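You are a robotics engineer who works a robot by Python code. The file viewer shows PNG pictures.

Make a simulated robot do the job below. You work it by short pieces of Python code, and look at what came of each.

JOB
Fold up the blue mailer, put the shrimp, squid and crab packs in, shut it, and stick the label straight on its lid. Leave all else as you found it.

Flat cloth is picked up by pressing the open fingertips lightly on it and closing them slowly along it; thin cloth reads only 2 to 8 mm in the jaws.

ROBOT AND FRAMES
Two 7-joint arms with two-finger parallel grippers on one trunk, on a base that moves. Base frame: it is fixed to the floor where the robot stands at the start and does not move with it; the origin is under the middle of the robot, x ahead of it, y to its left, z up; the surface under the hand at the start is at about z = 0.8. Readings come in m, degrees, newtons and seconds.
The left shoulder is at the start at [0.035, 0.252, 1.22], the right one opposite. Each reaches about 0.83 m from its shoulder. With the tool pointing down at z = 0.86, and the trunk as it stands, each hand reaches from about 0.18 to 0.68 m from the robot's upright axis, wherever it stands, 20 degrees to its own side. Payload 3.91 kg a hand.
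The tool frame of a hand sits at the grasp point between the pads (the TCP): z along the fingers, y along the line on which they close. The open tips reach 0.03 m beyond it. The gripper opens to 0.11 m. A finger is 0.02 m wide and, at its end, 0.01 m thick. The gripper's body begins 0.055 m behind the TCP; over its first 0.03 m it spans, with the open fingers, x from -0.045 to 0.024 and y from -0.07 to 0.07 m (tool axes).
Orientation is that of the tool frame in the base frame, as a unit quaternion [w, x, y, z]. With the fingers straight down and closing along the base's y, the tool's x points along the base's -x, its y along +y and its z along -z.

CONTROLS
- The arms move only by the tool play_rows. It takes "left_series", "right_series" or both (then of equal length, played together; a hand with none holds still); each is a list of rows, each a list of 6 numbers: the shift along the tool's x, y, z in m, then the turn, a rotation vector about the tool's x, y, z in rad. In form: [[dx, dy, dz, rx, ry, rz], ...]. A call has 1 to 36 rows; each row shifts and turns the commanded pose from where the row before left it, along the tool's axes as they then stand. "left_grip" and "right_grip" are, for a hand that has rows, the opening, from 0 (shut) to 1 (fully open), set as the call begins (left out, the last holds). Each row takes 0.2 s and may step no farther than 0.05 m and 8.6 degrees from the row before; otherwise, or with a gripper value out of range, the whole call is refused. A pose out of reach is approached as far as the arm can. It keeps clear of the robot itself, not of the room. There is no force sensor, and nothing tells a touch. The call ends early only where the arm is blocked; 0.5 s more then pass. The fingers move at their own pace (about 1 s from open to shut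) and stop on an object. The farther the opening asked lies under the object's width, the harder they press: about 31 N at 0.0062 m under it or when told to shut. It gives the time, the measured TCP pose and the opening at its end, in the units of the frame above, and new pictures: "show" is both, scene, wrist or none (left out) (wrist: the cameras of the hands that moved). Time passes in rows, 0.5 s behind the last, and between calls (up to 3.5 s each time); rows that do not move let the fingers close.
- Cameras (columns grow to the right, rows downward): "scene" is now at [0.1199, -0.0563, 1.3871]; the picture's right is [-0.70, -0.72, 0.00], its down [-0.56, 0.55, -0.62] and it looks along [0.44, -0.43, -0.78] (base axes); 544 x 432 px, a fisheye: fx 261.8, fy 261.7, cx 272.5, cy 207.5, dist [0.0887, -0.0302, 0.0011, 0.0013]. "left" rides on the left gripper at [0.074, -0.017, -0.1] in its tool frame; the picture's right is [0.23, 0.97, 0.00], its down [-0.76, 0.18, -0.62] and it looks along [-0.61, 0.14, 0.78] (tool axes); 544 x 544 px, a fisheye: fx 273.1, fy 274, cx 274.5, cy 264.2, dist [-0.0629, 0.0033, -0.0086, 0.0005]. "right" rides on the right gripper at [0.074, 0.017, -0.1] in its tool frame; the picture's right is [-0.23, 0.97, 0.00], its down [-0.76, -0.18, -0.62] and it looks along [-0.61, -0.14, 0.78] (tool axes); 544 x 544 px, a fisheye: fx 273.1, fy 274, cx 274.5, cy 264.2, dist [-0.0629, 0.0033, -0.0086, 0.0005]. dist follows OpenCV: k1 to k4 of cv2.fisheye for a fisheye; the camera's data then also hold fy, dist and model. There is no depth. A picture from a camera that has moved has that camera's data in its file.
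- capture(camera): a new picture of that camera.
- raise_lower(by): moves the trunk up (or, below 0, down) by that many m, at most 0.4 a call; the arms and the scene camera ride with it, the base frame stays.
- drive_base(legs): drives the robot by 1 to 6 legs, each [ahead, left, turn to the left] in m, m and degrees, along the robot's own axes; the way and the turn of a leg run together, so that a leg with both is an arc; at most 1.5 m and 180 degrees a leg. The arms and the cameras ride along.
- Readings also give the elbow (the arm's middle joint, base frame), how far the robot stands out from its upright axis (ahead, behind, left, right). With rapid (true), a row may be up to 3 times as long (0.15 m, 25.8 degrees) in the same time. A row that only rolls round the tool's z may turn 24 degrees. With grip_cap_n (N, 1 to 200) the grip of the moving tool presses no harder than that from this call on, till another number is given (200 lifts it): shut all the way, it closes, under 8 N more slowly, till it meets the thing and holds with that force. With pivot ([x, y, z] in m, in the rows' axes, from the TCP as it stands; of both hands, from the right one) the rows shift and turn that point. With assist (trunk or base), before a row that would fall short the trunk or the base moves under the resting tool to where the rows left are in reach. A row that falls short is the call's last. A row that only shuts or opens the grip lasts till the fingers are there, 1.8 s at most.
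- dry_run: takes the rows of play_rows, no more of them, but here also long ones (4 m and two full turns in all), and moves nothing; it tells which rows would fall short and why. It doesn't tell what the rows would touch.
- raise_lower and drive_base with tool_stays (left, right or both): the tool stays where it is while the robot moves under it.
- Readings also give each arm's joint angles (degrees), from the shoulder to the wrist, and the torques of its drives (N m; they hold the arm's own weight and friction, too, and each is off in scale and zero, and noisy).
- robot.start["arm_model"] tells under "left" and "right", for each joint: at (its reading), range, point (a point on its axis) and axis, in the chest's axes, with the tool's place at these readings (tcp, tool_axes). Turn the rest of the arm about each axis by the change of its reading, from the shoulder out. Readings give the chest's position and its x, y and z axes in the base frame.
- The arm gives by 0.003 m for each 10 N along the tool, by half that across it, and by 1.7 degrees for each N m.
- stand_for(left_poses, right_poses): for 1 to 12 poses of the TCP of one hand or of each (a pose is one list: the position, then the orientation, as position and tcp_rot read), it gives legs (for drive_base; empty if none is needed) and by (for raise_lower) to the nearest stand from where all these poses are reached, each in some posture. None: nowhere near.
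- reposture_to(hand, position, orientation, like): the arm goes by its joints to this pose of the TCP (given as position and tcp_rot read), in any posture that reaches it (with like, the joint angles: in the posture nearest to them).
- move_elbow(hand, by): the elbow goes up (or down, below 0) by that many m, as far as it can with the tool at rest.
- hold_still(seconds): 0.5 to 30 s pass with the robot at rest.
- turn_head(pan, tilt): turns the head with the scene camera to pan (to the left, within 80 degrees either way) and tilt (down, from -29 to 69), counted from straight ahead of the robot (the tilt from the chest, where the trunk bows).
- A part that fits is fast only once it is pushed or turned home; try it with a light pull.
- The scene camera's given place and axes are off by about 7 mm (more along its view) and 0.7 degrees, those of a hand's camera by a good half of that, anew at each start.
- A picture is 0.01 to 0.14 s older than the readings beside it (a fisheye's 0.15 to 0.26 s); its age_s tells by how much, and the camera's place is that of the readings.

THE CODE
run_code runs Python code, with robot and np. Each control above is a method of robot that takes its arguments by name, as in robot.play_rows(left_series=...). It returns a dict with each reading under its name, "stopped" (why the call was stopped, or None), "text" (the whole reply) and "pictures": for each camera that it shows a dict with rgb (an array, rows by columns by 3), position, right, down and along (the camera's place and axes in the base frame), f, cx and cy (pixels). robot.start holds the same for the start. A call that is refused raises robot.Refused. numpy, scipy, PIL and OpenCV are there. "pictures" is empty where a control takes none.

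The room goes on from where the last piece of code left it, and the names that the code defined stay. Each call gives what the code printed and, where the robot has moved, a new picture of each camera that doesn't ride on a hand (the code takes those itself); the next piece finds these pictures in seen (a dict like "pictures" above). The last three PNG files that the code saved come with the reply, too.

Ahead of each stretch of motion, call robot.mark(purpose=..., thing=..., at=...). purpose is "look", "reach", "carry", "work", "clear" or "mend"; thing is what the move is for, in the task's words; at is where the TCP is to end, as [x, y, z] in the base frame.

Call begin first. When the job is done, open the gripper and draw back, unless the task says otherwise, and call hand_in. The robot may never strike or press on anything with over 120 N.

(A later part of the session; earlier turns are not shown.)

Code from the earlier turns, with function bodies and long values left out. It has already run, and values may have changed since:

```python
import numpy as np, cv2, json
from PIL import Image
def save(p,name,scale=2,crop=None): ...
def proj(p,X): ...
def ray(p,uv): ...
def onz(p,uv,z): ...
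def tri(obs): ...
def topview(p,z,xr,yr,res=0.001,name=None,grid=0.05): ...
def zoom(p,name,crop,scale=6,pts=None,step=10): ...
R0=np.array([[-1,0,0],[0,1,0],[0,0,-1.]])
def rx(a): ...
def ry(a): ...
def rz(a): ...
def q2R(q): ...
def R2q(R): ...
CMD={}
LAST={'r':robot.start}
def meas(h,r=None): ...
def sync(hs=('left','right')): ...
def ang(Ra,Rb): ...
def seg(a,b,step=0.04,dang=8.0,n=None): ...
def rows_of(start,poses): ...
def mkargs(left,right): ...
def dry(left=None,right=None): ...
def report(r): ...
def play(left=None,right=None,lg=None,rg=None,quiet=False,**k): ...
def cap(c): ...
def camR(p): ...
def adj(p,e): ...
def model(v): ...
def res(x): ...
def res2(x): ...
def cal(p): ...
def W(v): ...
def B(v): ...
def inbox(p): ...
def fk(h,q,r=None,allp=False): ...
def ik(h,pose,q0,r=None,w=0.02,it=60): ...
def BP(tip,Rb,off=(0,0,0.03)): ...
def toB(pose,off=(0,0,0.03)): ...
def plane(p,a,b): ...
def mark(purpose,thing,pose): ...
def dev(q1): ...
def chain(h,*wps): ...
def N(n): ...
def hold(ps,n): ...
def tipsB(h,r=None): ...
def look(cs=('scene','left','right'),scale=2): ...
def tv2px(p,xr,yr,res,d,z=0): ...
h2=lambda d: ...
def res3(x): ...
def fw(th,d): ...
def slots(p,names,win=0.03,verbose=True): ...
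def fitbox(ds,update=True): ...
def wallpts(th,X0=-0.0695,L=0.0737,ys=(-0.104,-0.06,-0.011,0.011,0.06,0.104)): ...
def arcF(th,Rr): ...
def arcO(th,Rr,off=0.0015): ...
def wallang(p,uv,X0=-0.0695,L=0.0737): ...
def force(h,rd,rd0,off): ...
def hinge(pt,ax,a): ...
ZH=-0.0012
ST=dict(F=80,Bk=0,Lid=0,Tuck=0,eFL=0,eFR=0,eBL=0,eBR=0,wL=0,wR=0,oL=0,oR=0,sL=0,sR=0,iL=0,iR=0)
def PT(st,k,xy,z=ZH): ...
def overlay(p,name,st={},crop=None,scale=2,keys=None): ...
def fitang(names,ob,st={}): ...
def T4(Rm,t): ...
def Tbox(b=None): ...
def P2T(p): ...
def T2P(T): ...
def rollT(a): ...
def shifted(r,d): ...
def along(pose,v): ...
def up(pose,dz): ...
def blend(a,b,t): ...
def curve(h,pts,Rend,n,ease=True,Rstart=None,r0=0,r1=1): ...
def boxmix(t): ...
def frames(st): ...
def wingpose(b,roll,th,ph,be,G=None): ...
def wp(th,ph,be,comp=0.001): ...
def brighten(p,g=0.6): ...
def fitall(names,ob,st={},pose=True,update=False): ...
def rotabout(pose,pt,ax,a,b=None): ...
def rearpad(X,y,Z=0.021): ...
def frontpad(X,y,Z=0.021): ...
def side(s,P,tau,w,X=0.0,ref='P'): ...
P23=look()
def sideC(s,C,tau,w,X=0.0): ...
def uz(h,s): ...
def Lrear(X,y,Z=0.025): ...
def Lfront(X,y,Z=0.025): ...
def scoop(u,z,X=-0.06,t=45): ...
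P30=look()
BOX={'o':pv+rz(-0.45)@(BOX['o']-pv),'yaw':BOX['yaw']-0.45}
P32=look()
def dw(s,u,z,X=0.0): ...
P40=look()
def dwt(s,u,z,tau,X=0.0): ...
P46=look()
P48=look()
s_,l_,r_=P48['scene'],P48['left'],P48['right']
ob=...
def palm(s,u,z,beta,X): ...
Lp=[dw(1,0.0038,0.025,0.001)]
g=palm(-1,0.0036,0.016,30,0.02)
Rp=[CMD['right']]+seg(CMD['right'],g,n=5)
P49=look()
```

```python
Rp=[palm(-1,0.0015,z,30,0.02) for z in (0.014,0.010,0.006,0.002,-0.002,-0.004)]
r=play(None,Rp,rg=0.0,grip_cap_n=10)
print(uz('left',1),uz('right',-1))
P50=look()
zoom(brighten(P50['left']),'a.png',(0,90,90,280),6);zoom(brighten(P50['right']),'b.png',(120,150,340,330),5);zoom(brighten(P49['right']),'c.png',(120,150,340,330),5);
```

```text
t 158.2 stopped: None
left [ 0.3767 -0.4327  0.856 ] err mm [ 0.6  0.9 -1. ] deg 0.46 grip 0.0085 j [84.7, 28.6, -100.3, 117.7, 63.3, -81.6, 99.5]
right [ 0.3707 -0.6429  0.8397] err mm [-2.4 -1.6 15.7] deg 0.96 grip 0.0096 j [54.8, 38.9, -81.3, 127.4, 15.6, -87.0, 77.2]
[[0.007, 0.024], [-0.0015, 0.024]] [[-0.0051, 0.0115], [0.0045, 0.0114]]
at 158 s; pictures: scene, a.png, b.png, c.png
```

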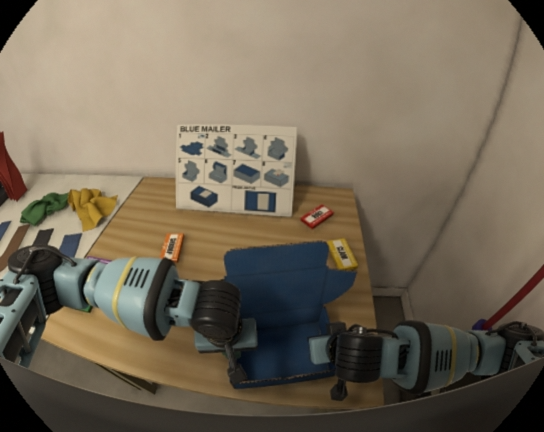

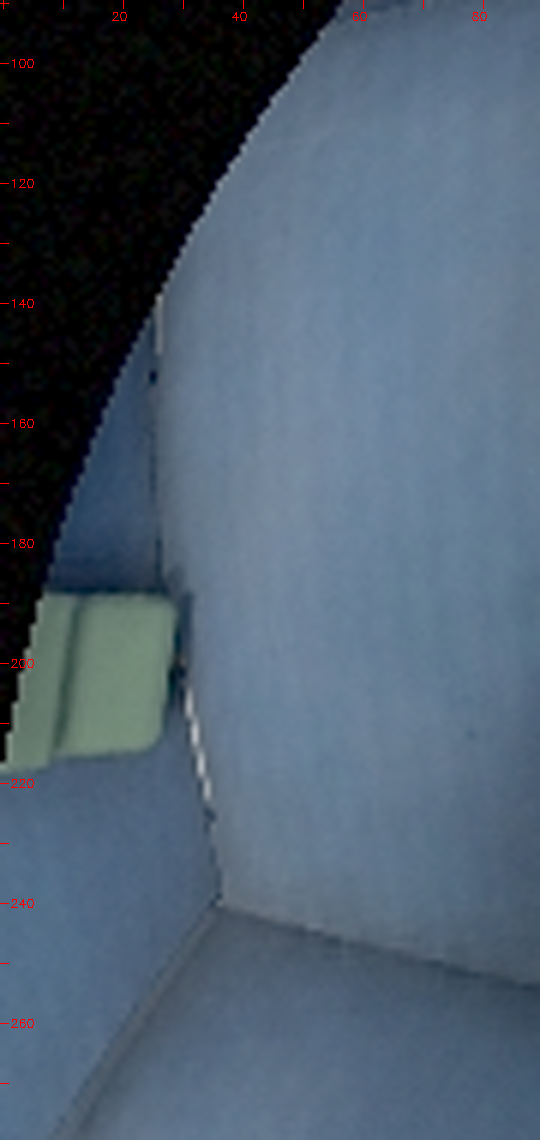

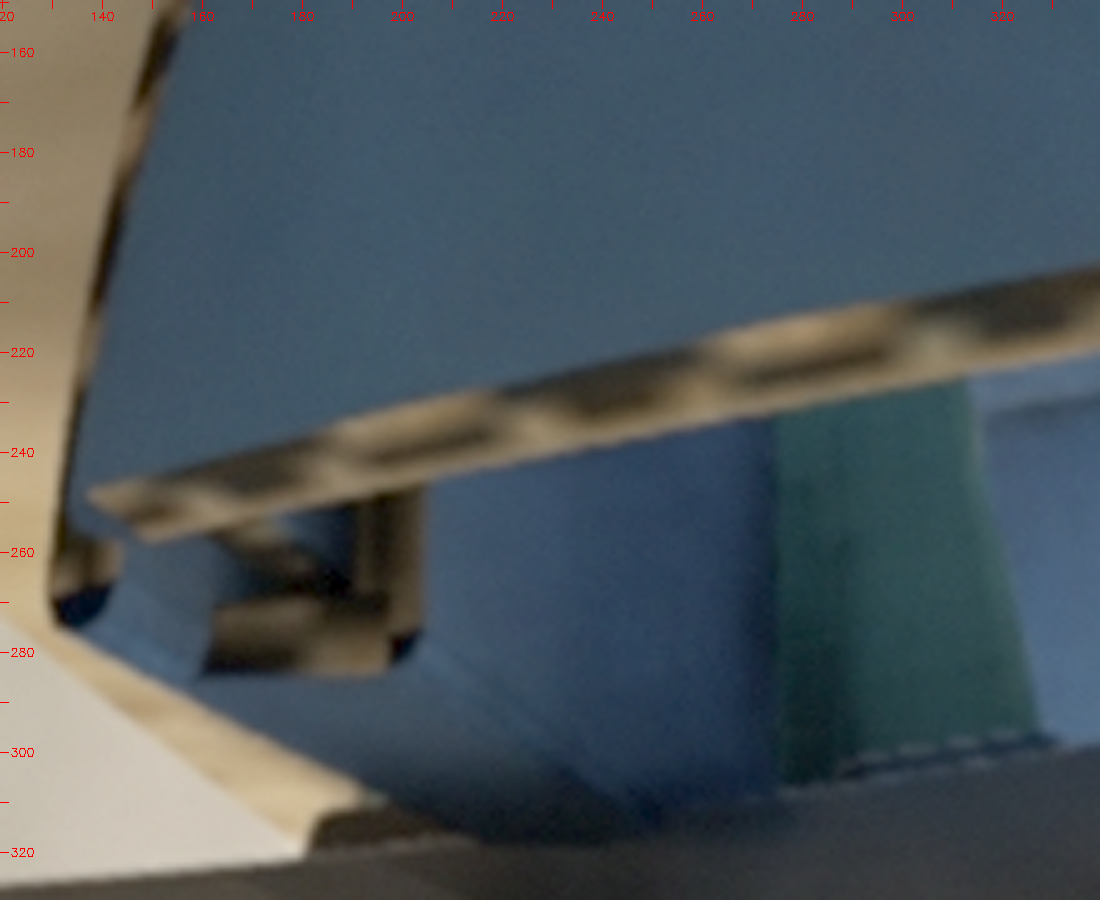

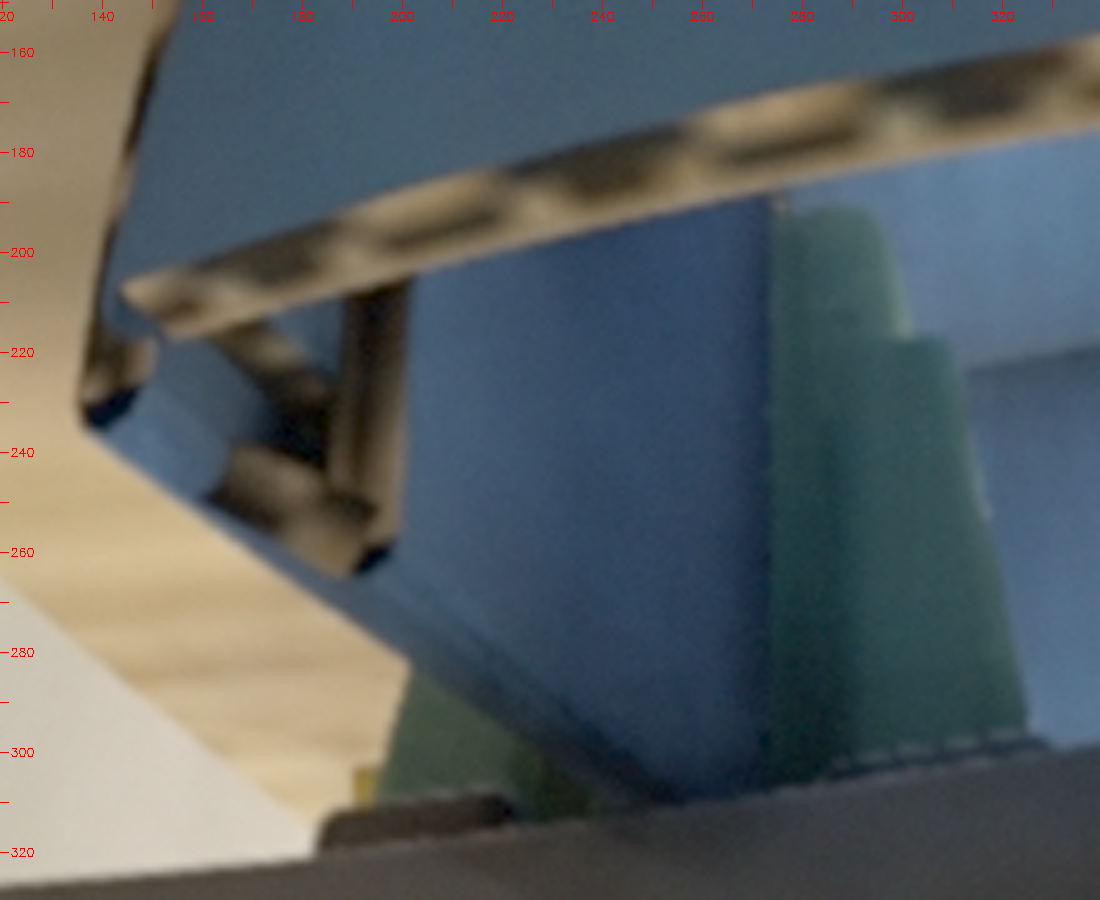

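```python
def palmt(s,u,z,beta,X,tau): return BP((X,s*(0.1065-u),z+ZH),rx(-s*tau)@ry(-beta)@R0)
Rp=[palmt(-1,0.0003,-0.004,30,0.02,-1.2),palmt(-1,-0.001,-0.004,30,0.02,-2.4),palmt(-1,-0.001,-0.005,30,0.02,-2.4),palmt(-1,-0.001,-0.006,30,0.02,-2.4)]
r=play(None,Rp,rg=0.0,grip_cap_n=200)
print(uz('left',1),uz('right',-1))
P51=look()
zoom(brighten(P51['left']),'a.png',(0,90,90,280),6);zoom(brighten(P51['right']),'b.png',(120,150,340,330),5);
```

```text
t 159.3 stopped: None
left [ 0.3765 -0.4333  0.8583] err mm [0.4 0.3 1.3] deg 0.46 grip 0.0085 j [84.7, 28.6, -100.4, 117.7, 63.3, -81.6, 99.5]
right [ 0.3707 -0.6429  0.8395] err mm [-2.3 -0.2 17.5] deg 1.89 grip 0.0091 j [54.9, 38.6, -81.4, 127.3, 15.5, -87.6, 76.7]
[[0.0076, 0.0263], [-0.0009, 0.0263]] [[-0.005, 0.0113], [0.0041, 0.0112]]
at 159 s; pictures: scene, right.png, a.png, b.png
```

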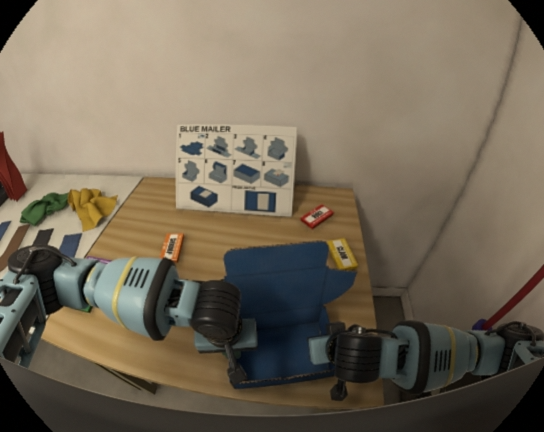

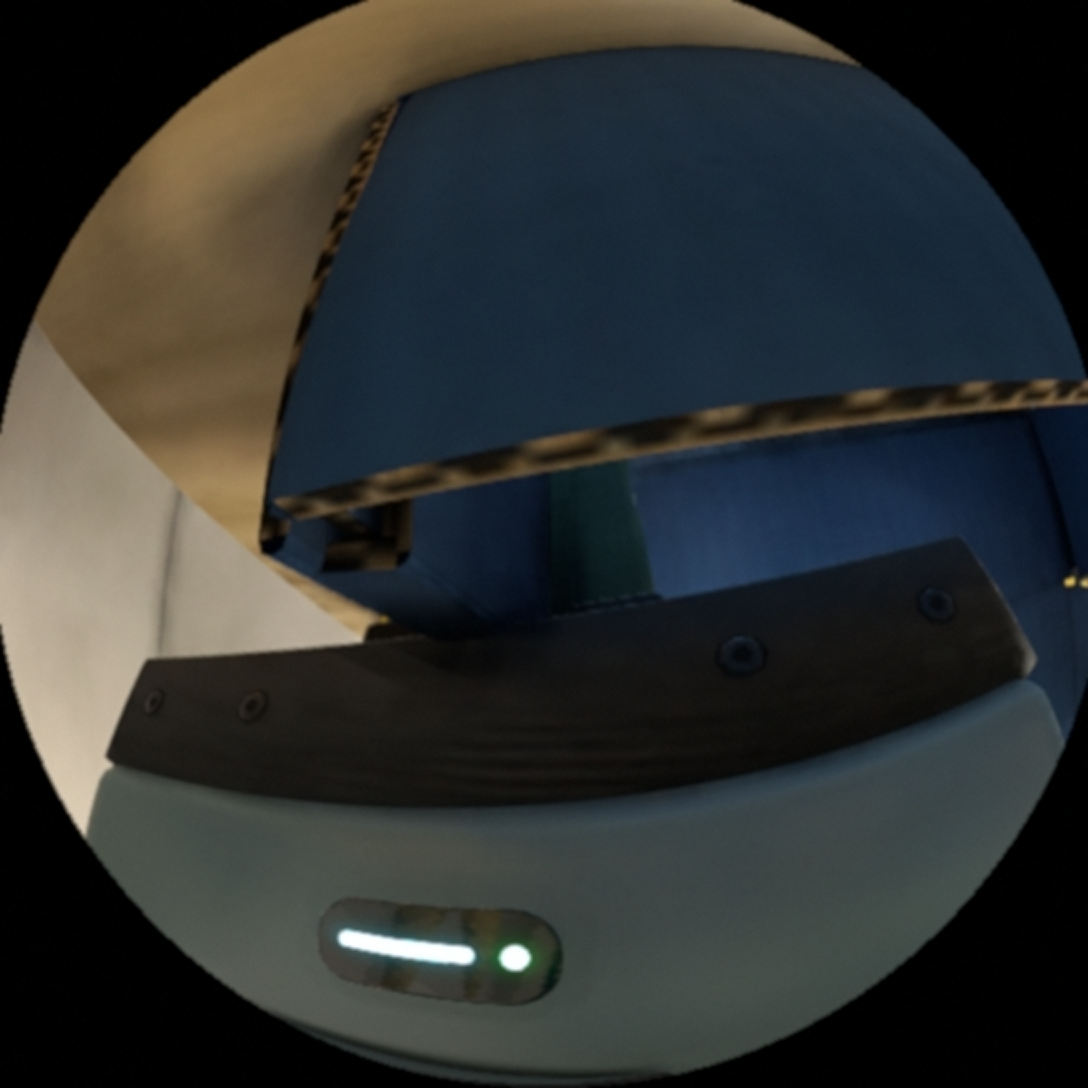

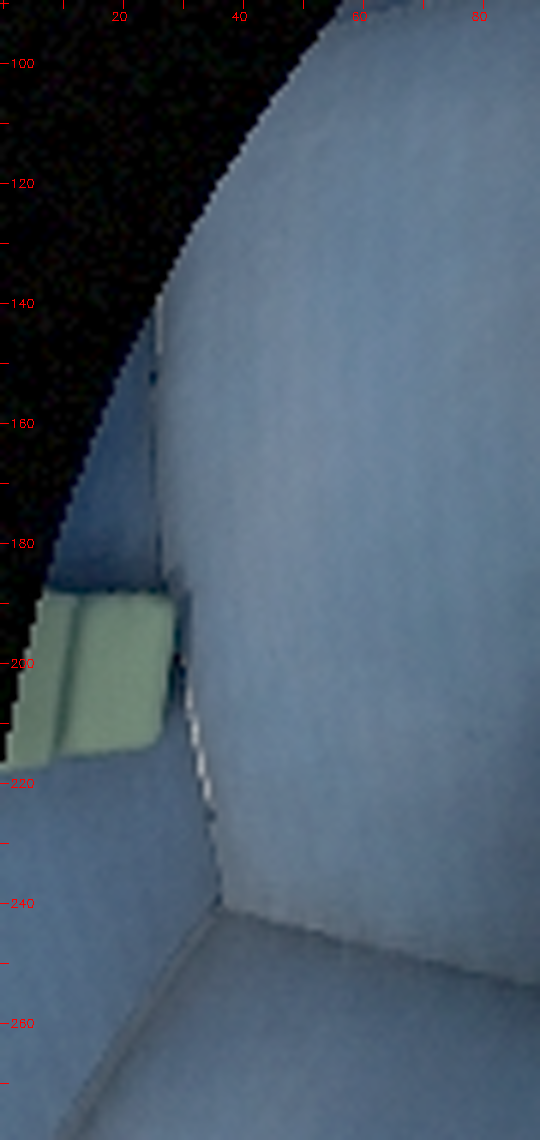

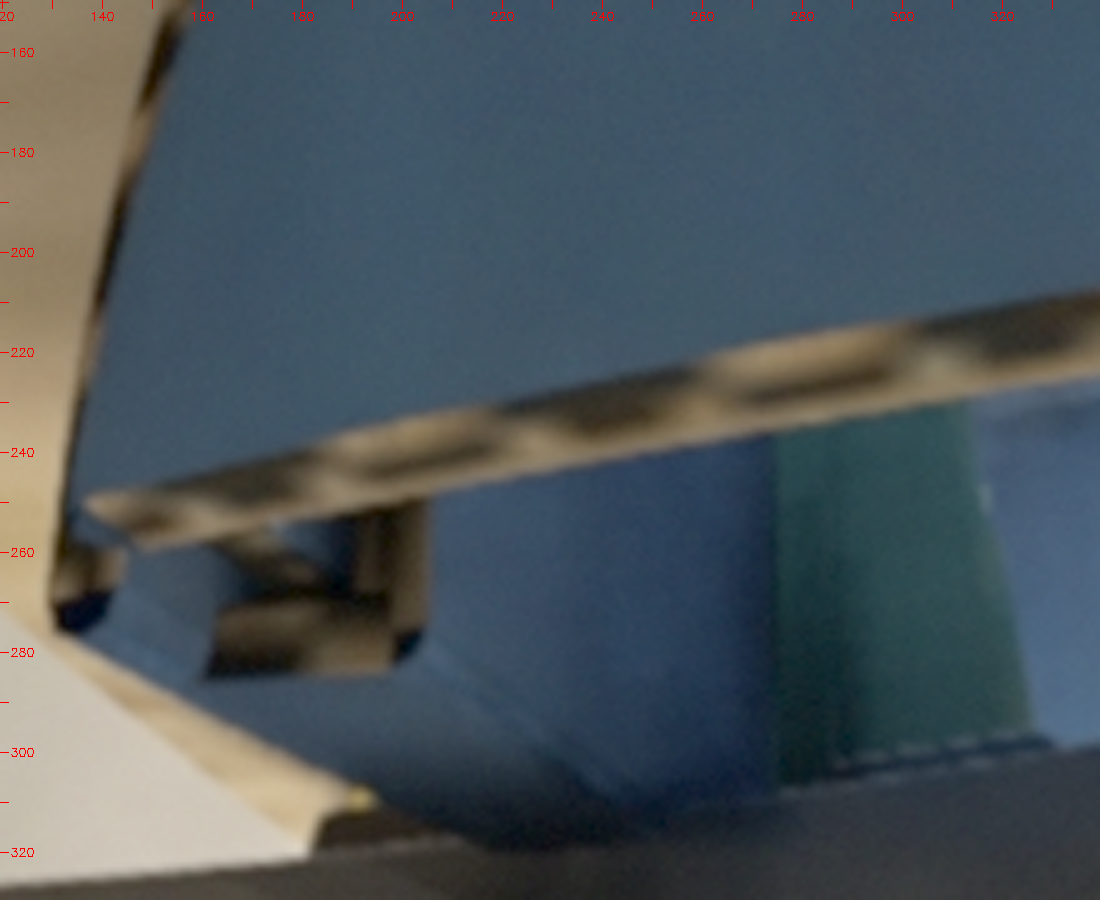

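```python
Rp=[palmt(-1,0.0,0.003,30,0.02,-1.2),palmt(-1,0.0005,0.011,30,0.02,0),palmt(-1,0.001,0.017,30,0.018,0),palmt(-1,0.001,0.024,30,0.014,0)]
mark('clear','blue mailer right side wall',Rp[-1])
r=play(None,Rp,rg=0.026/0.11)
print(uz('left',1),uz('right',-1))
P52=look()
zoom(brighten(P52['left']),'a.png',(0,90,90,280),6);zoom(brighten(P52['right']),'b.png',(100,80,380,330),4);
```

```text
t 160.6 stopped: None
left [ 0.3769 -0.4324  0.8577] err mm [0.8 1.2 0.7] deg 0.57 grip 0.0085 j [85.1, 28.6, -100.2, 118.0, 63.4, -81.9, 99.6]
right [ 0.3663 -0.643   0.852 ] err mm [-0.8 -1.4  0. ] deg 0.22 grip 0.0262 j [55.5, 39.9, -81.5, 130.8, 15.0, -88.8, 78.3]
[[0.0067, 0.0257], [-0.0018, 0.0257]] [[-0.0135, 0.024], [0.0127, 0.024]]
at 161 s; pictures: scene, right.png, a.png, b.png
```

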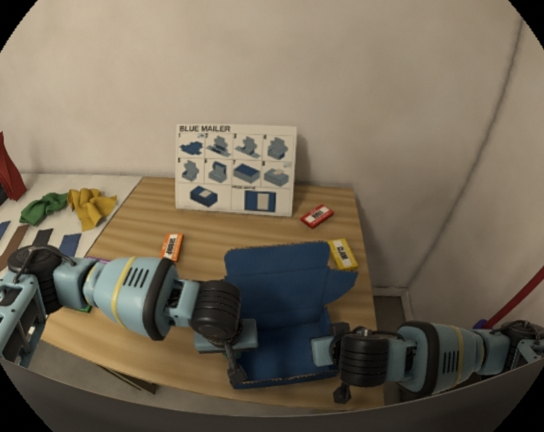

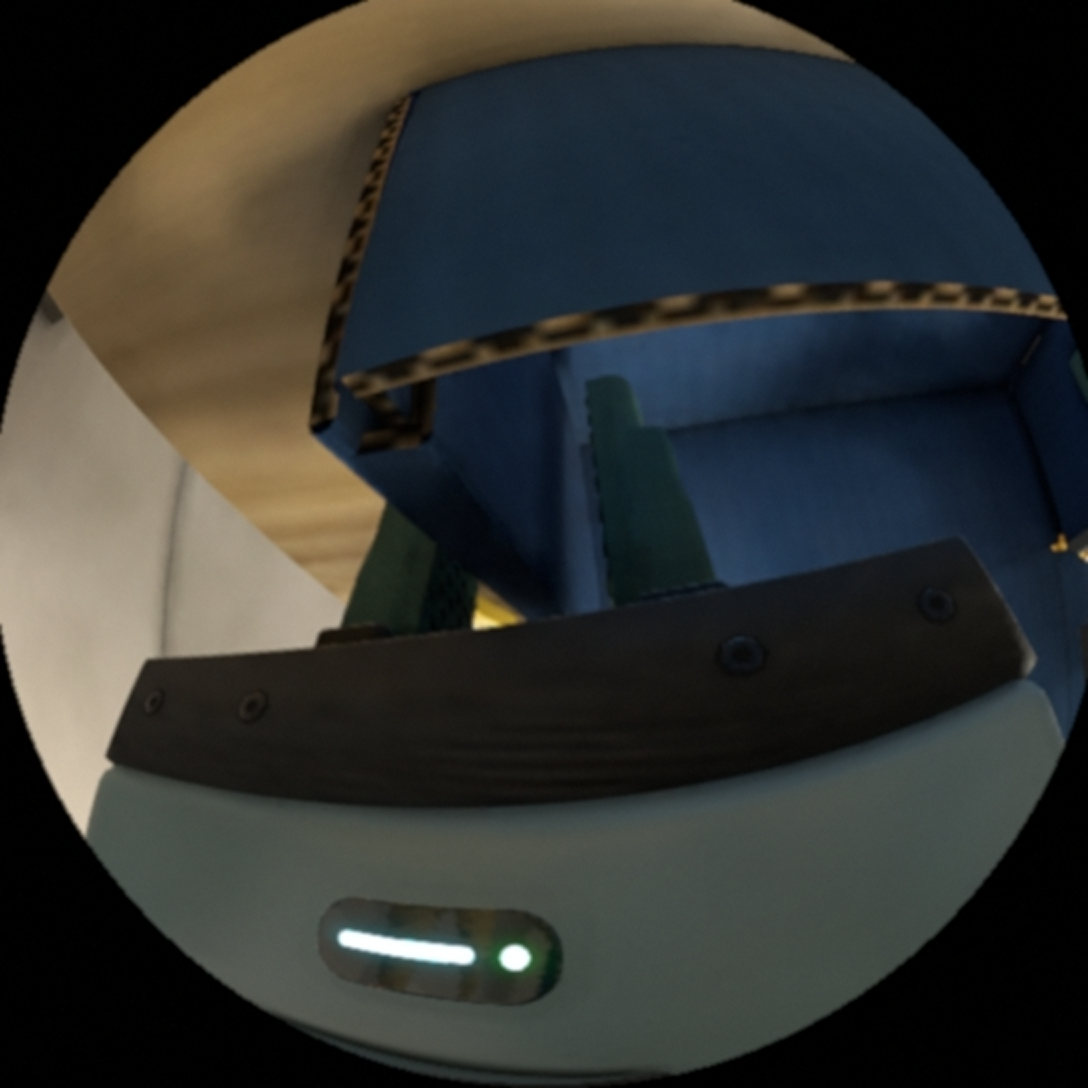

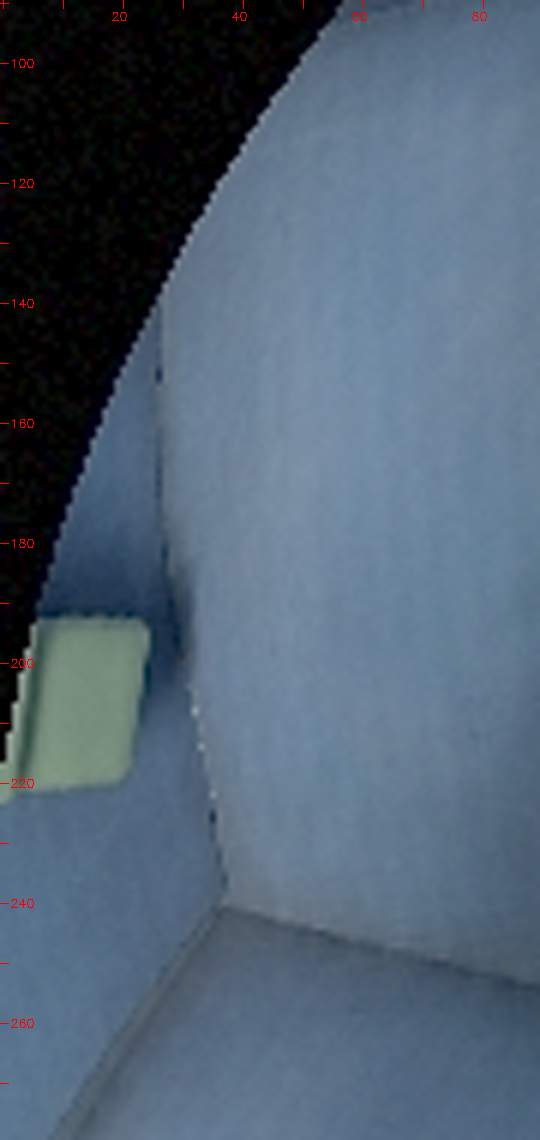

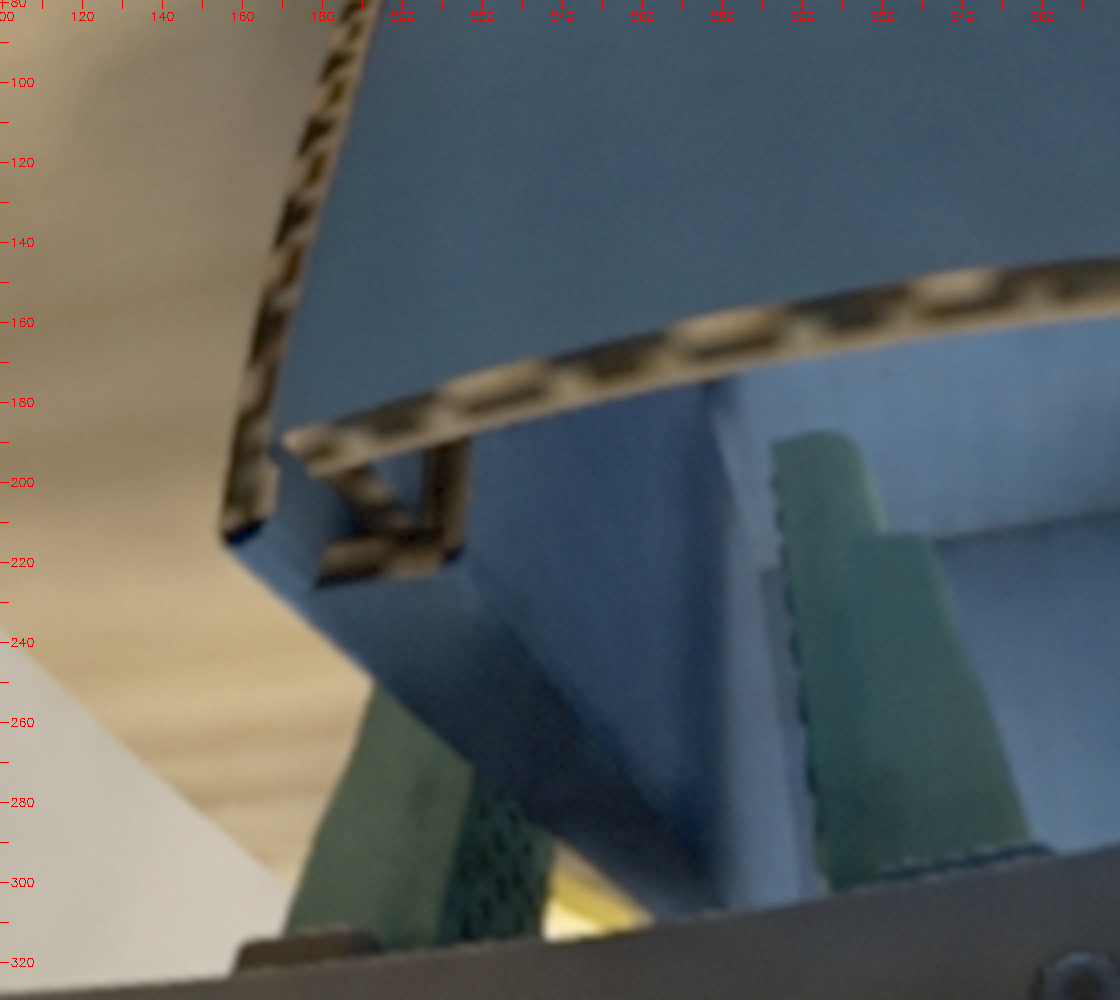

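```python
def enh(p,crop,name,scale):
    a=p['rgb'][crop[1]:crop[3],crop[0]:crop[2]].astype(float);lo,hi=np.percentile(a,0.5),np.percentile(a,99.9)
    a=np.clip((a-lo)/(hi-lo),0,1)**0.8*255
    Image.fromarray(a.astype(np.uint8)).resize(((crop[2]-crop[0])*scale,(crop[3]-crop[1])*scale),Image.BICUBIC).save(name)
ims=[cap('right') for i in range(6)];pa=dict(ims[0]);pa['rgb']=np.mean([i['rgb'] for i in ims],0).astype(np.uint8)
enh(pa,(480,160,544,230),'a.png',12)
enh(P48['right'],(480,170,544,260),'b.png',10)
enh(P46['right'],(480,170,544,260),'c.png',10)
```

```text
at 161 s; pictures: a.png, b.png, c.png
```

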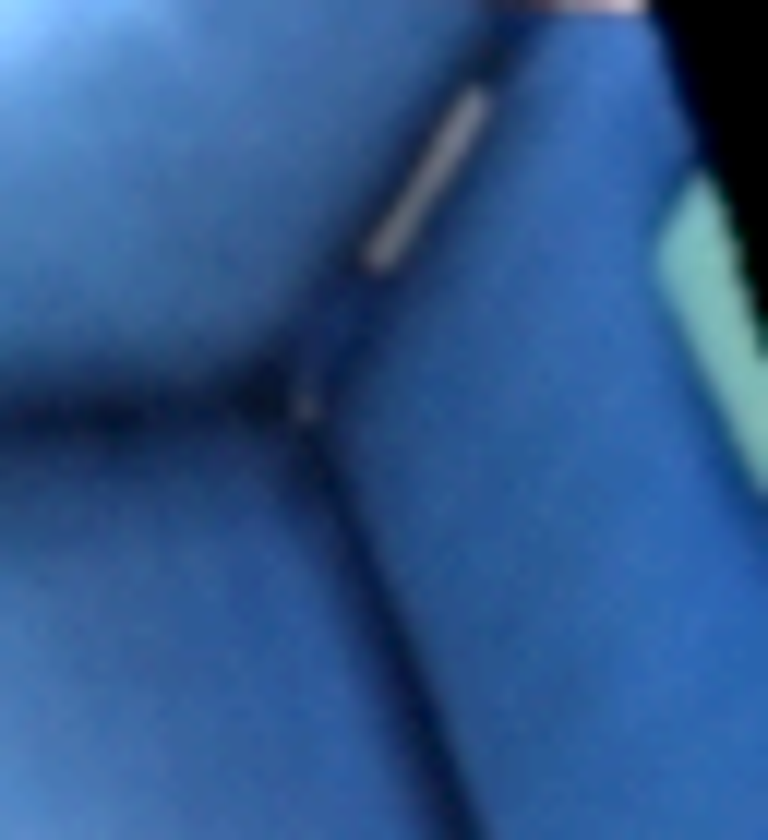

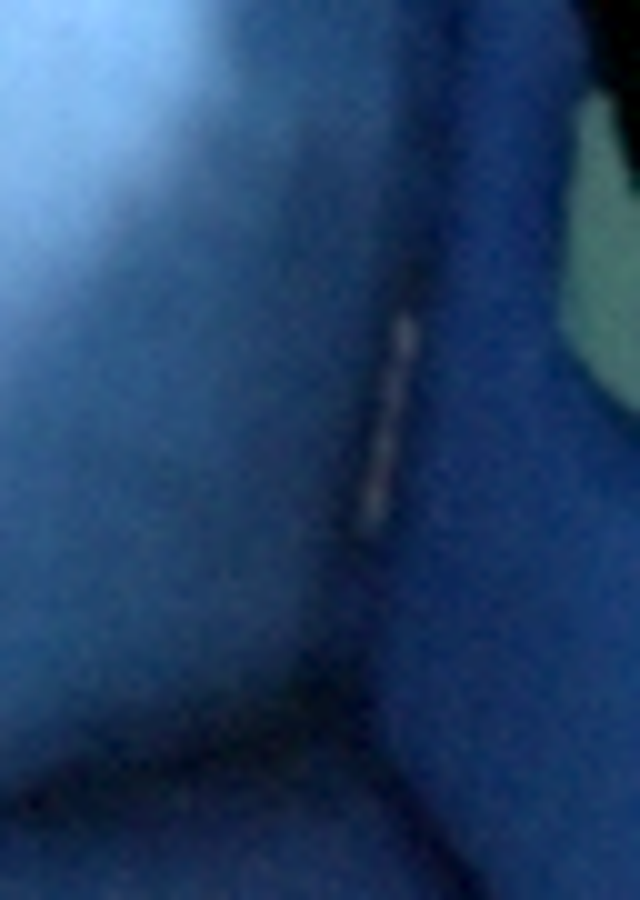

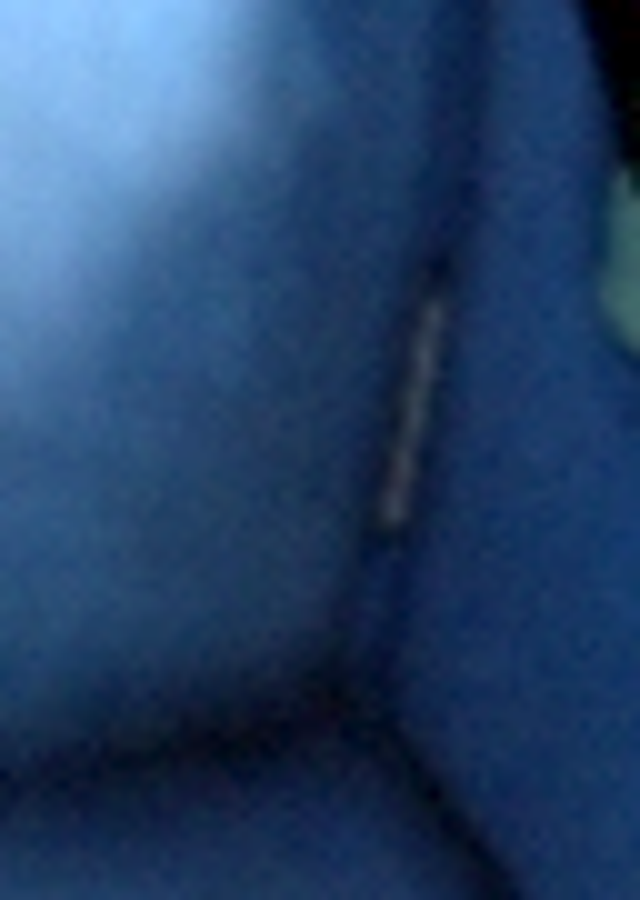

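```python
def avg(ps):
    q=dict(ps[0]);q['rgb']=np.mean([p['rgb'] for p in ps],0).astype(np.uint8);return q
s=P40['scene']
zoom(brighten(s),'a.png',(290,195,370,280),12)
zoom(brighten(s),'b.png',(50,225,200,325),8)
```

```text
at 161 s; pictures: a.png, b.png
```

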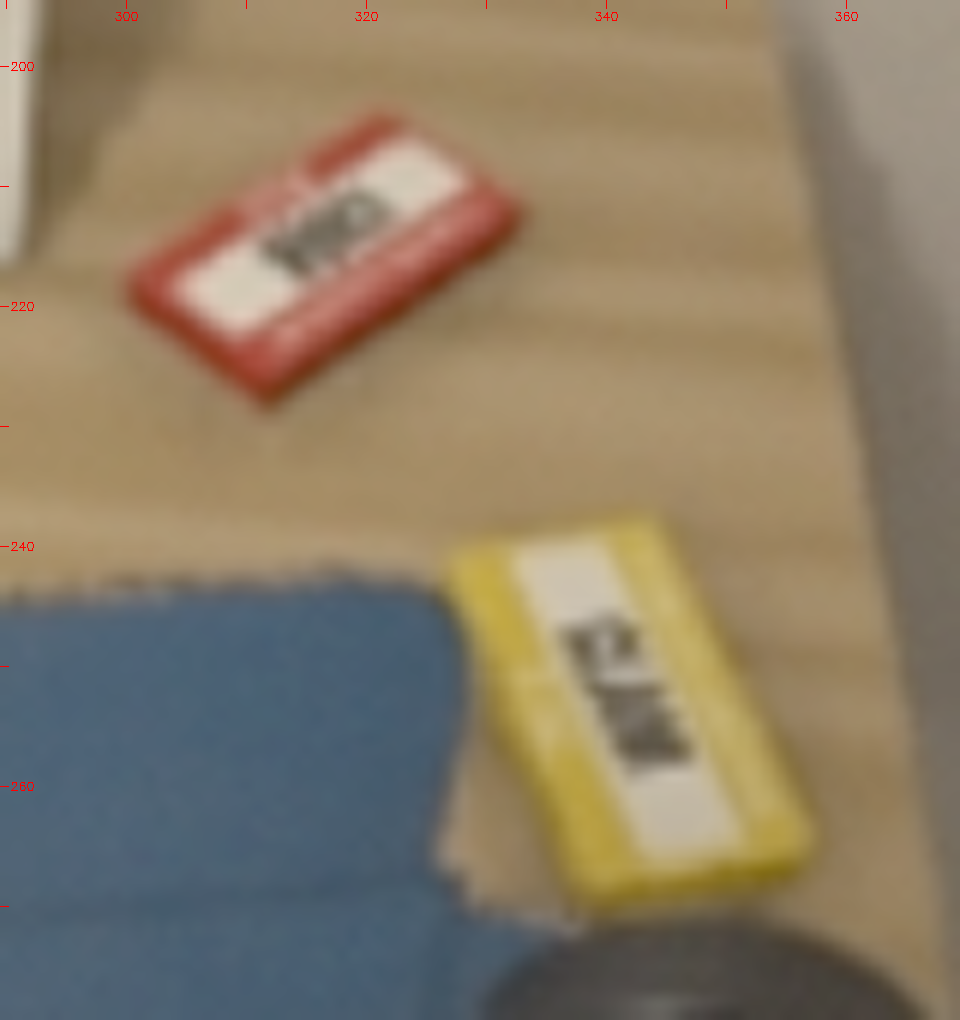

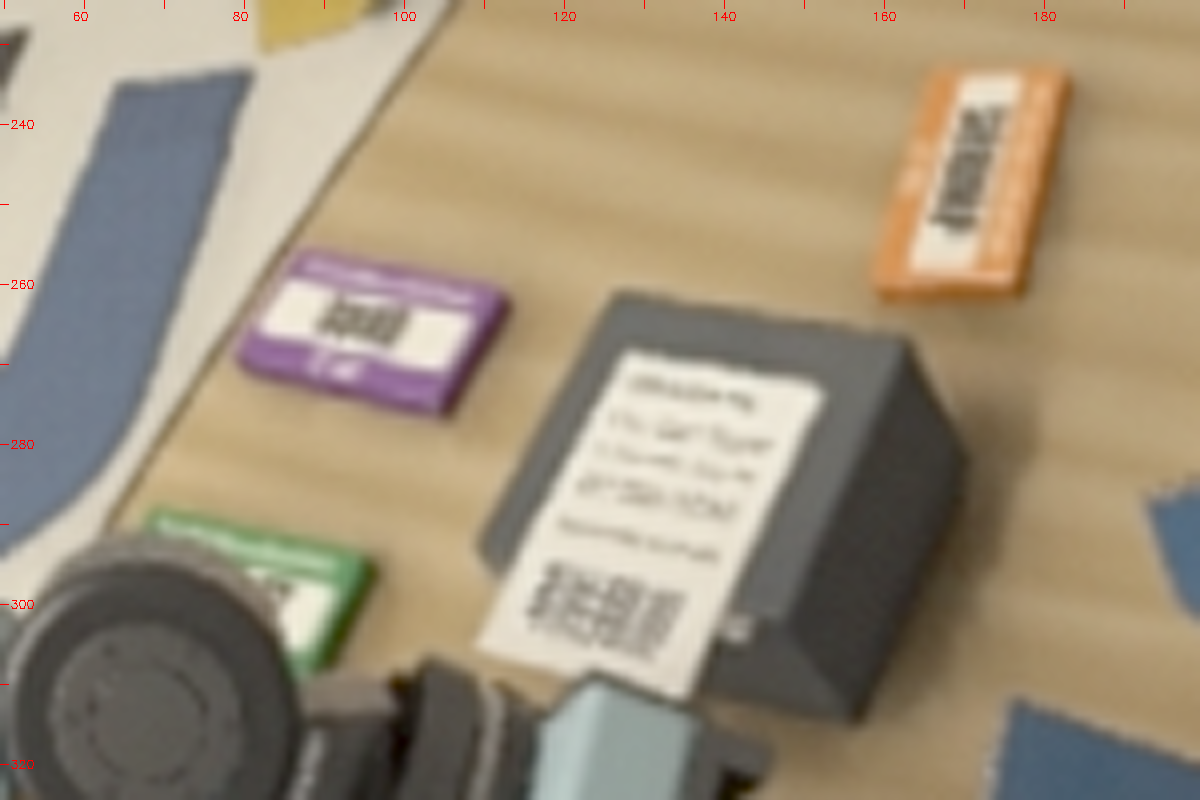

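```python
q=cal(P40['scene']);ZT=0.8005
def height(top,bot):
    b=onz(q,[bot],ZT)[0];hs=np.linspace(0,0.12,241);e=[np.linalg.norm(proj(q,b+[0,0,h])[0]-np.array(top)) for h in hs];return b.round(4),hs[np.argmin(e)],round(min(e),2)
print('crab',height((311.5,225.3),(311.7,228.8)),'squid',height((104,273.5),(106,277)),'shrimp',height((176.8,259.3),(177.5,262)),'disp',height((147,303),(157,315)),height((163,266.5),(170.5,281.5)))
PK={'crab':[(300.3,217),(321.7,203.6),(333.2,211),(311.5,225.3)],'shrimp':[(158.5,258.5),(166,233),(183.3,233),(176.8,259.3)],'squid':[(78.8,267.5),(87,255.3),(112,260.3),(104,273.5)],'clam':[(326.7,240),(344,237.3),(357.7,264.3),(338.3,268)]}
PP={}
for k,v in PK.items():
    c=onz(q,v,ZT+0.014);e=[c[(i+1)%4]-c[i] for i in range(4)];L=[np.linalg.norm(x) for x in e]
    i=0 if L[0]>L[1] else 1;d=e[i]-e[i+2];a=np.degrees(np.arctan2(d[1],d[0]))
    PP[k]=(c.mean(0),a);print(k,c.mean(0).round(4),np.round(L,4),round(a,1))
print('disp top',onz(q,[(126,260.5),(163,266.5),(147,303),(109,292.5)],0.888).round(3))
print('label',onz(q,[(127.5,268),(152.5,272.3),(135.3,312),(109,305.3)],0.889).round(3))
print('sheet foot',onz(q,[(175,208),(291.5,216)],ZT).round(3))
def gpose(c,yaw,tilt,z): 
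    "fingers close across a pack whose long axis has this yaw; tool leans back from it by tilt"
    Rw=rz(yaw)@ry(-tilt)@R0
    return (np.array([c[0],c[1],z])-Rw@np.array([0,0,0.03]),Rw)
def pl(p): return list(map(float,p[0]))+list(map(float,R2q(p[1])))
for k,h,yaw,ts in (('shrimp','left',PP['shrimp'][1],(0,15,30)),('squid','left',PP['squid'][1],(0,15)),('crab','right',PP['crab'][1],(0,30,45))):
    for t in ts:
        g=gpose(PP[k][0],yaw,t,ZT+0.004)
        a=robot.stand_for(**{h+'_poses':[pl(g)]});print(k,t,a['text'][:200])
```

```text
crab (array([ 0.7502, -0.7054,  0.8005]), np.float64(0.0155), np.float64(0.69)) squid (array([ 0.6352, -0.054 ,  0.8005]), np.float64(0.0165), np.float64(0.47)) shrimp (array([ 0.6731, -0.28  ,  0.8005]), np.float64(0.012), np.float64(0.4)) disp (array([ 0.5024, -0.2389,  0.8005]), np.float64(0.0665), np.float64(1.12)) (array([ 0.605 , -0.2659,  0.8005]), np.float64(0.07050000000000001), np.float64(0.06))
crab [ 0.8026 -0.7366  0.8145] [0.1076 0.0528 0.1086 0.0517] -58.7
shrimp [ 0.7294 -0.2575  0.8145] [0.1052 0.0595 0.1067 0.0585] -5.1
squid [ 0.6769 -0.0084  0.8145] [0.0512 0.1072 0.0515 0.1074] -105.2
clam [ 0.6296 -0.7641  0.8145] [0.0577 0.1077 0.0601 0.1077] -178.5
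disp top [[ 0.621 -0.163  0.888]
 [ 0.591 -0.273  0.888]
 [ 0.488 -0.247  0.888]
 [ 0.522 -0.139  0.888]]
label [[ 0.594 -0.175  0.889]
 [ 0.575 -0.248  0.889]
 [ 0.465 -0.222  0.889]
 [ 0.485 -0.149  0.889]]
sheet foot [[ 0.926 -0.242  0.8  ]
 [ 0.821 -0.653  0.8  ]]
shrimp 0 legs: [[0.075, 0.075, 0.0]]
by: -0.1
shrimp 15 legs: []
by: -0.2
shrimp 30 legs: []
by: -0.1
squid 0 legs: [[0.075, 0.075, 0.0]]
by: -0.1
squid 15 legs: [[0.075, 0.075, 0.0]]
by: -0.1
crab 0 legs: [[0.15, 0.15, 0.0], [0.0, 0.0, 15.0]]
by: -0.1
crab 30 legs: [[0.075, 0.075, 0.0], [0.0, 0.0, 15.0]]
by: -0.2
crab 45 legs: [[0.15, 0.15, 0.0]]
by: -0.1
at 161 s; pictures: scene
```

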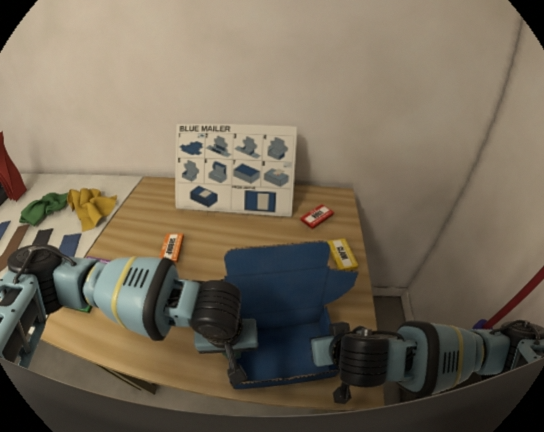

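```python
rb=LAST['r']['robot x, y, heading'];RO=np.array([rb[0],rb[1],0]);RH=rz(rb[2])
def sag(p,uvs,lat=0.0):
    q=cal(p);d=ray(q,uvs)@RH;o=(q['position']-RO)@RH
    t=(lat-o[1])/d[:,1];return (o+d*t[:,None]).round(3)
print('cam',((cal(P30['left'])['position']-RO)@RH).round(3))
print('bellows',sag(P30['left'],[(68,265),(66,290),(60,255),(60,315)],0.03))
print('kneeL',sag(P30['left'],[(175,15),(205,15)],0.1),'kneeR',sag(P30['left'],[(175,90),(196,90)],-0.1))
save(brighten(P23['right']),'a.png',2);save(brighten(P32['left']),'b.png',2)
print(robot.start['text'][:1500])
```

```text
cam [0.202 0.363 0.808]
bellows [[0.029 0.03  0.819]
 [0.032 0.03  0.851]
 [0.012 0.03  0.809]
 [0.026 0.03  0.886]]
kneeL [[0.033 0.1   0.387]
 [0.087 0.1   0.38 ]] kneeR [[ 0.06  -0.1    0.423]
 [ 0.106 -0.1    0.414]]
clock: 0.0
left_position: [0.4986, -0.031, 0.9936]
left_tcp_rot: [0.0, 0.0, 1.0, 0.0]
left_grip_width: 0.1102
left_joint angles: [95.8, 4.1, -80.9, 75.2, 77.6, -95.2, 69.7]
left_joint torques: [20.22, -2.28, 6.74, 0.65, 0.03, 0.08, -0.11]
left_elbow: [0.3652, 0.2477, 1.1628]
right_position: [0.3092, -0.4222, 0.933]
right_tcp_rot: [0.0, 0.0, 1.0, -0.001]
right_grip_width: 0.11
right_joint angles: [-4.3, 85.7, 3.9, 127.7, 76.3, -79.2, 38.1]
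right_joint torques: [7.61, 9.09, 7.25, 0.19, -0.14, 0.11, -0.12]
right_elbow: [0.0573, -0.5821, 1.1867]
trunk travel left (down, up): [-0.474, 0.041]
robot x, y, heading: [-0.0012, -0.0031, -0.2]
stands out: [0.545, 0.28, 0.317, 0.654]
chest position: [0.0157, -0.0, 1.225]
chest axes: [[0.9591, 0.0, -0.2832], [0.0, 1.0, 0.0], [0.2832, 0.0, 0.9591]]
head pan, tilt: [-44.3, 51.6]
at 161 s; pictures: a.png, b.png
```

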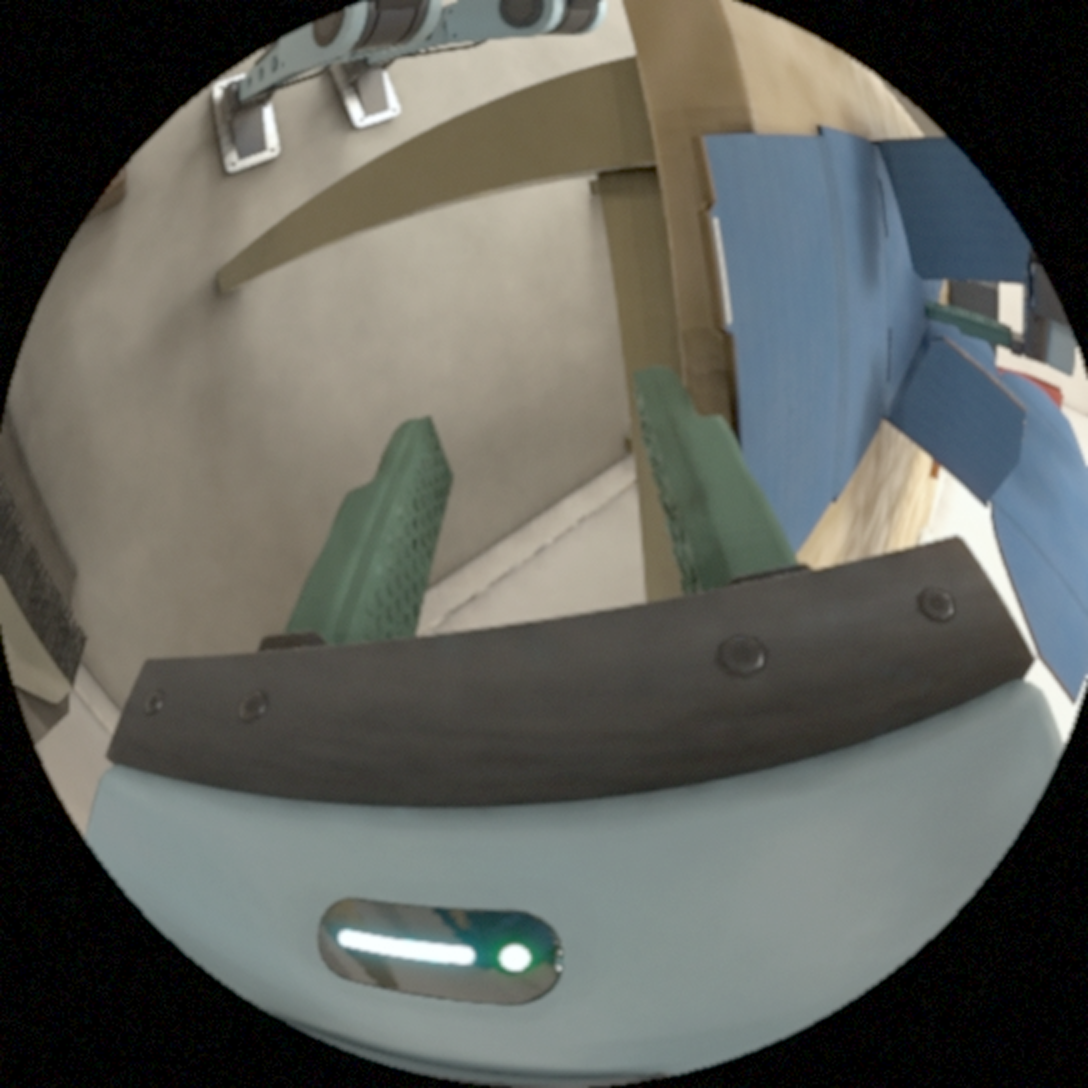

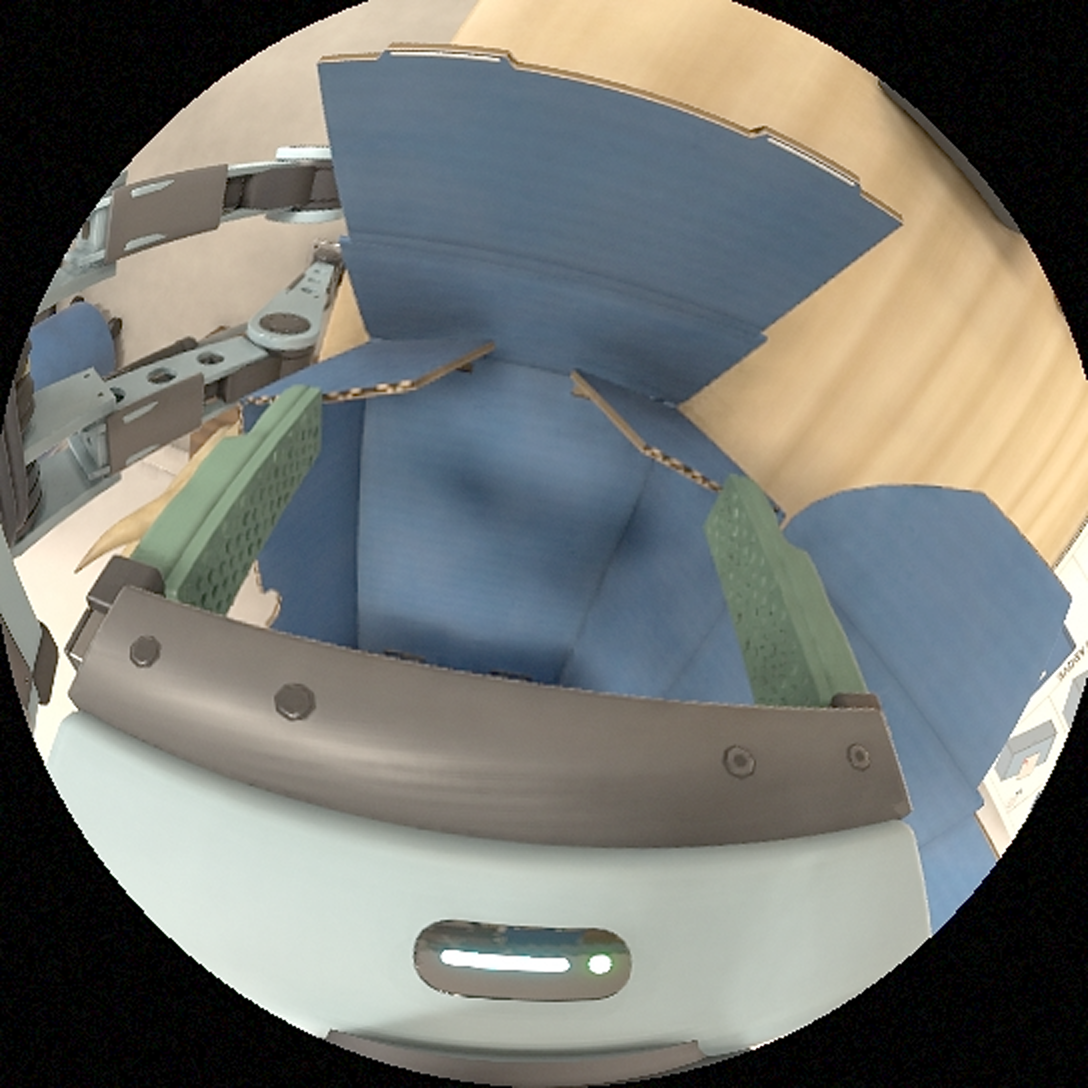

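```python
BN=np.array([0.535,-0.525,0.8032]);BY=-3
def inb(X,Y): return BN+rz(BY)@np.array([X,Y,0])
for ts,tq,tc in ((0,0,0),(0,0,15),(0,0,25),(10,0,25),(10,0,35)):
    L=[gpose(PP['shrimp'][0],PP['shrimp'][1],ts,ZT+0.004),gpose(PP['squid'][0],PP['squid'][1],tq,ZT+0.004),gpose(inb(0.008,0.036),BY,ts,0.807),gpose(inb(0.008,-0.04),BY,tq,0.807)]
    Rr=[gpose(PP['crab'][0],PP['crab'][1],tc,ZT+0.004),gpose(inb(0.008,0),BY,tc,0.822)]
    a=robot.stand_for(left_poses=[pl(p) for p in L],right_poses=[pl(p) for p in Rr]);print((ts,tq,tc),a['text'][:200].replace('\n',' '))
```

```text
(0, 0, 0) legs: [[0.15, 0.15, 0.0]] by: -0.1
(0, 0, 15) legs: [[0.15, 0.15, 0.0]] by: -0.1
(0, 0, 25) legs: [[0.075, 0.075, 0.0]] by: -0.2
(10, 0, 25) legs: [[0.075, 0.075, 0.0]] by: -0.2
(10, 0, 35) legs: [[0.075, 0.075, 0.0]] by: -0.2
at 161 s; pictures: scene
```

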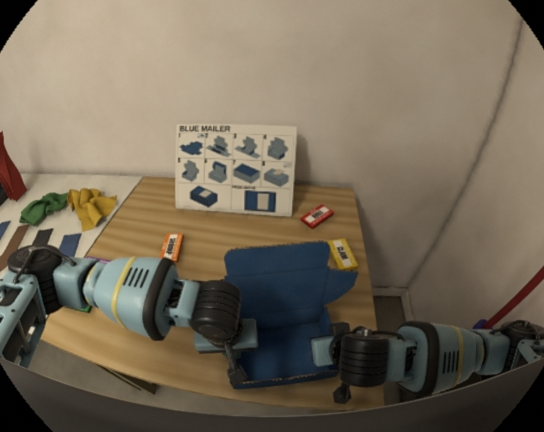

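```python
c=CMD['right']
a=along(c,(0,0,-0.075))
wait=(np.array([0.38,-0.88,1.0]),rz(-45)@R0)
Rp=seg(c,a,n=3)
sv=CMD['right'];CMD['right']=a
Rp+=curve('right',[a[0]+[-0.005,-0.03,0.05],wait[0]+[-0.03,0.06,0.02],wait[0]],wait[1],9,ease=False);CMD['right']=sv
BOLD=dict(BOX);BNEW={'o':BN.copy(),'yaw':float(BY)}
M=Tbox(BNEW)@np.linalg.inv(Tbox(BOLD))
l0=CMD['left'];l1=T2P(M@P2T(l0))
Lp=[l0]*4+curve('left',[l0[0]+[0,0,0.008],l1[0]+[0,0,0.008],l1[0]+[0,0,-0.001]],l1[1],10,ease=False)
d=dry(Lp,Rp)
if 'every row' in d['text']:
    mark('carry','blue mailer, further in from the table edge',Lp[-1])
    r=play(Lp,Rp);BOX=BNEW
    print(uz('left',1),tipsB('left'))
    P53=look()
    overlay(brighten(P53['scene']),'scene.png',{},(150,170,390,380),5);overlay(brighten(P53['left']),'left.png',{},(0,40,380,340),3);save(brighten(P53['right']),'right.png',2)
```

```text
right hand would fall short: row 4, 5, 6 (row 4: joint 4 at its end (1 is at the shoulder); short by 0.019 m and 5.0 degrees; another posture of the arm reaches the last pose; with assist the robot looks for a place from which the rows are in reach)
at 161 s; pictures: scene
```

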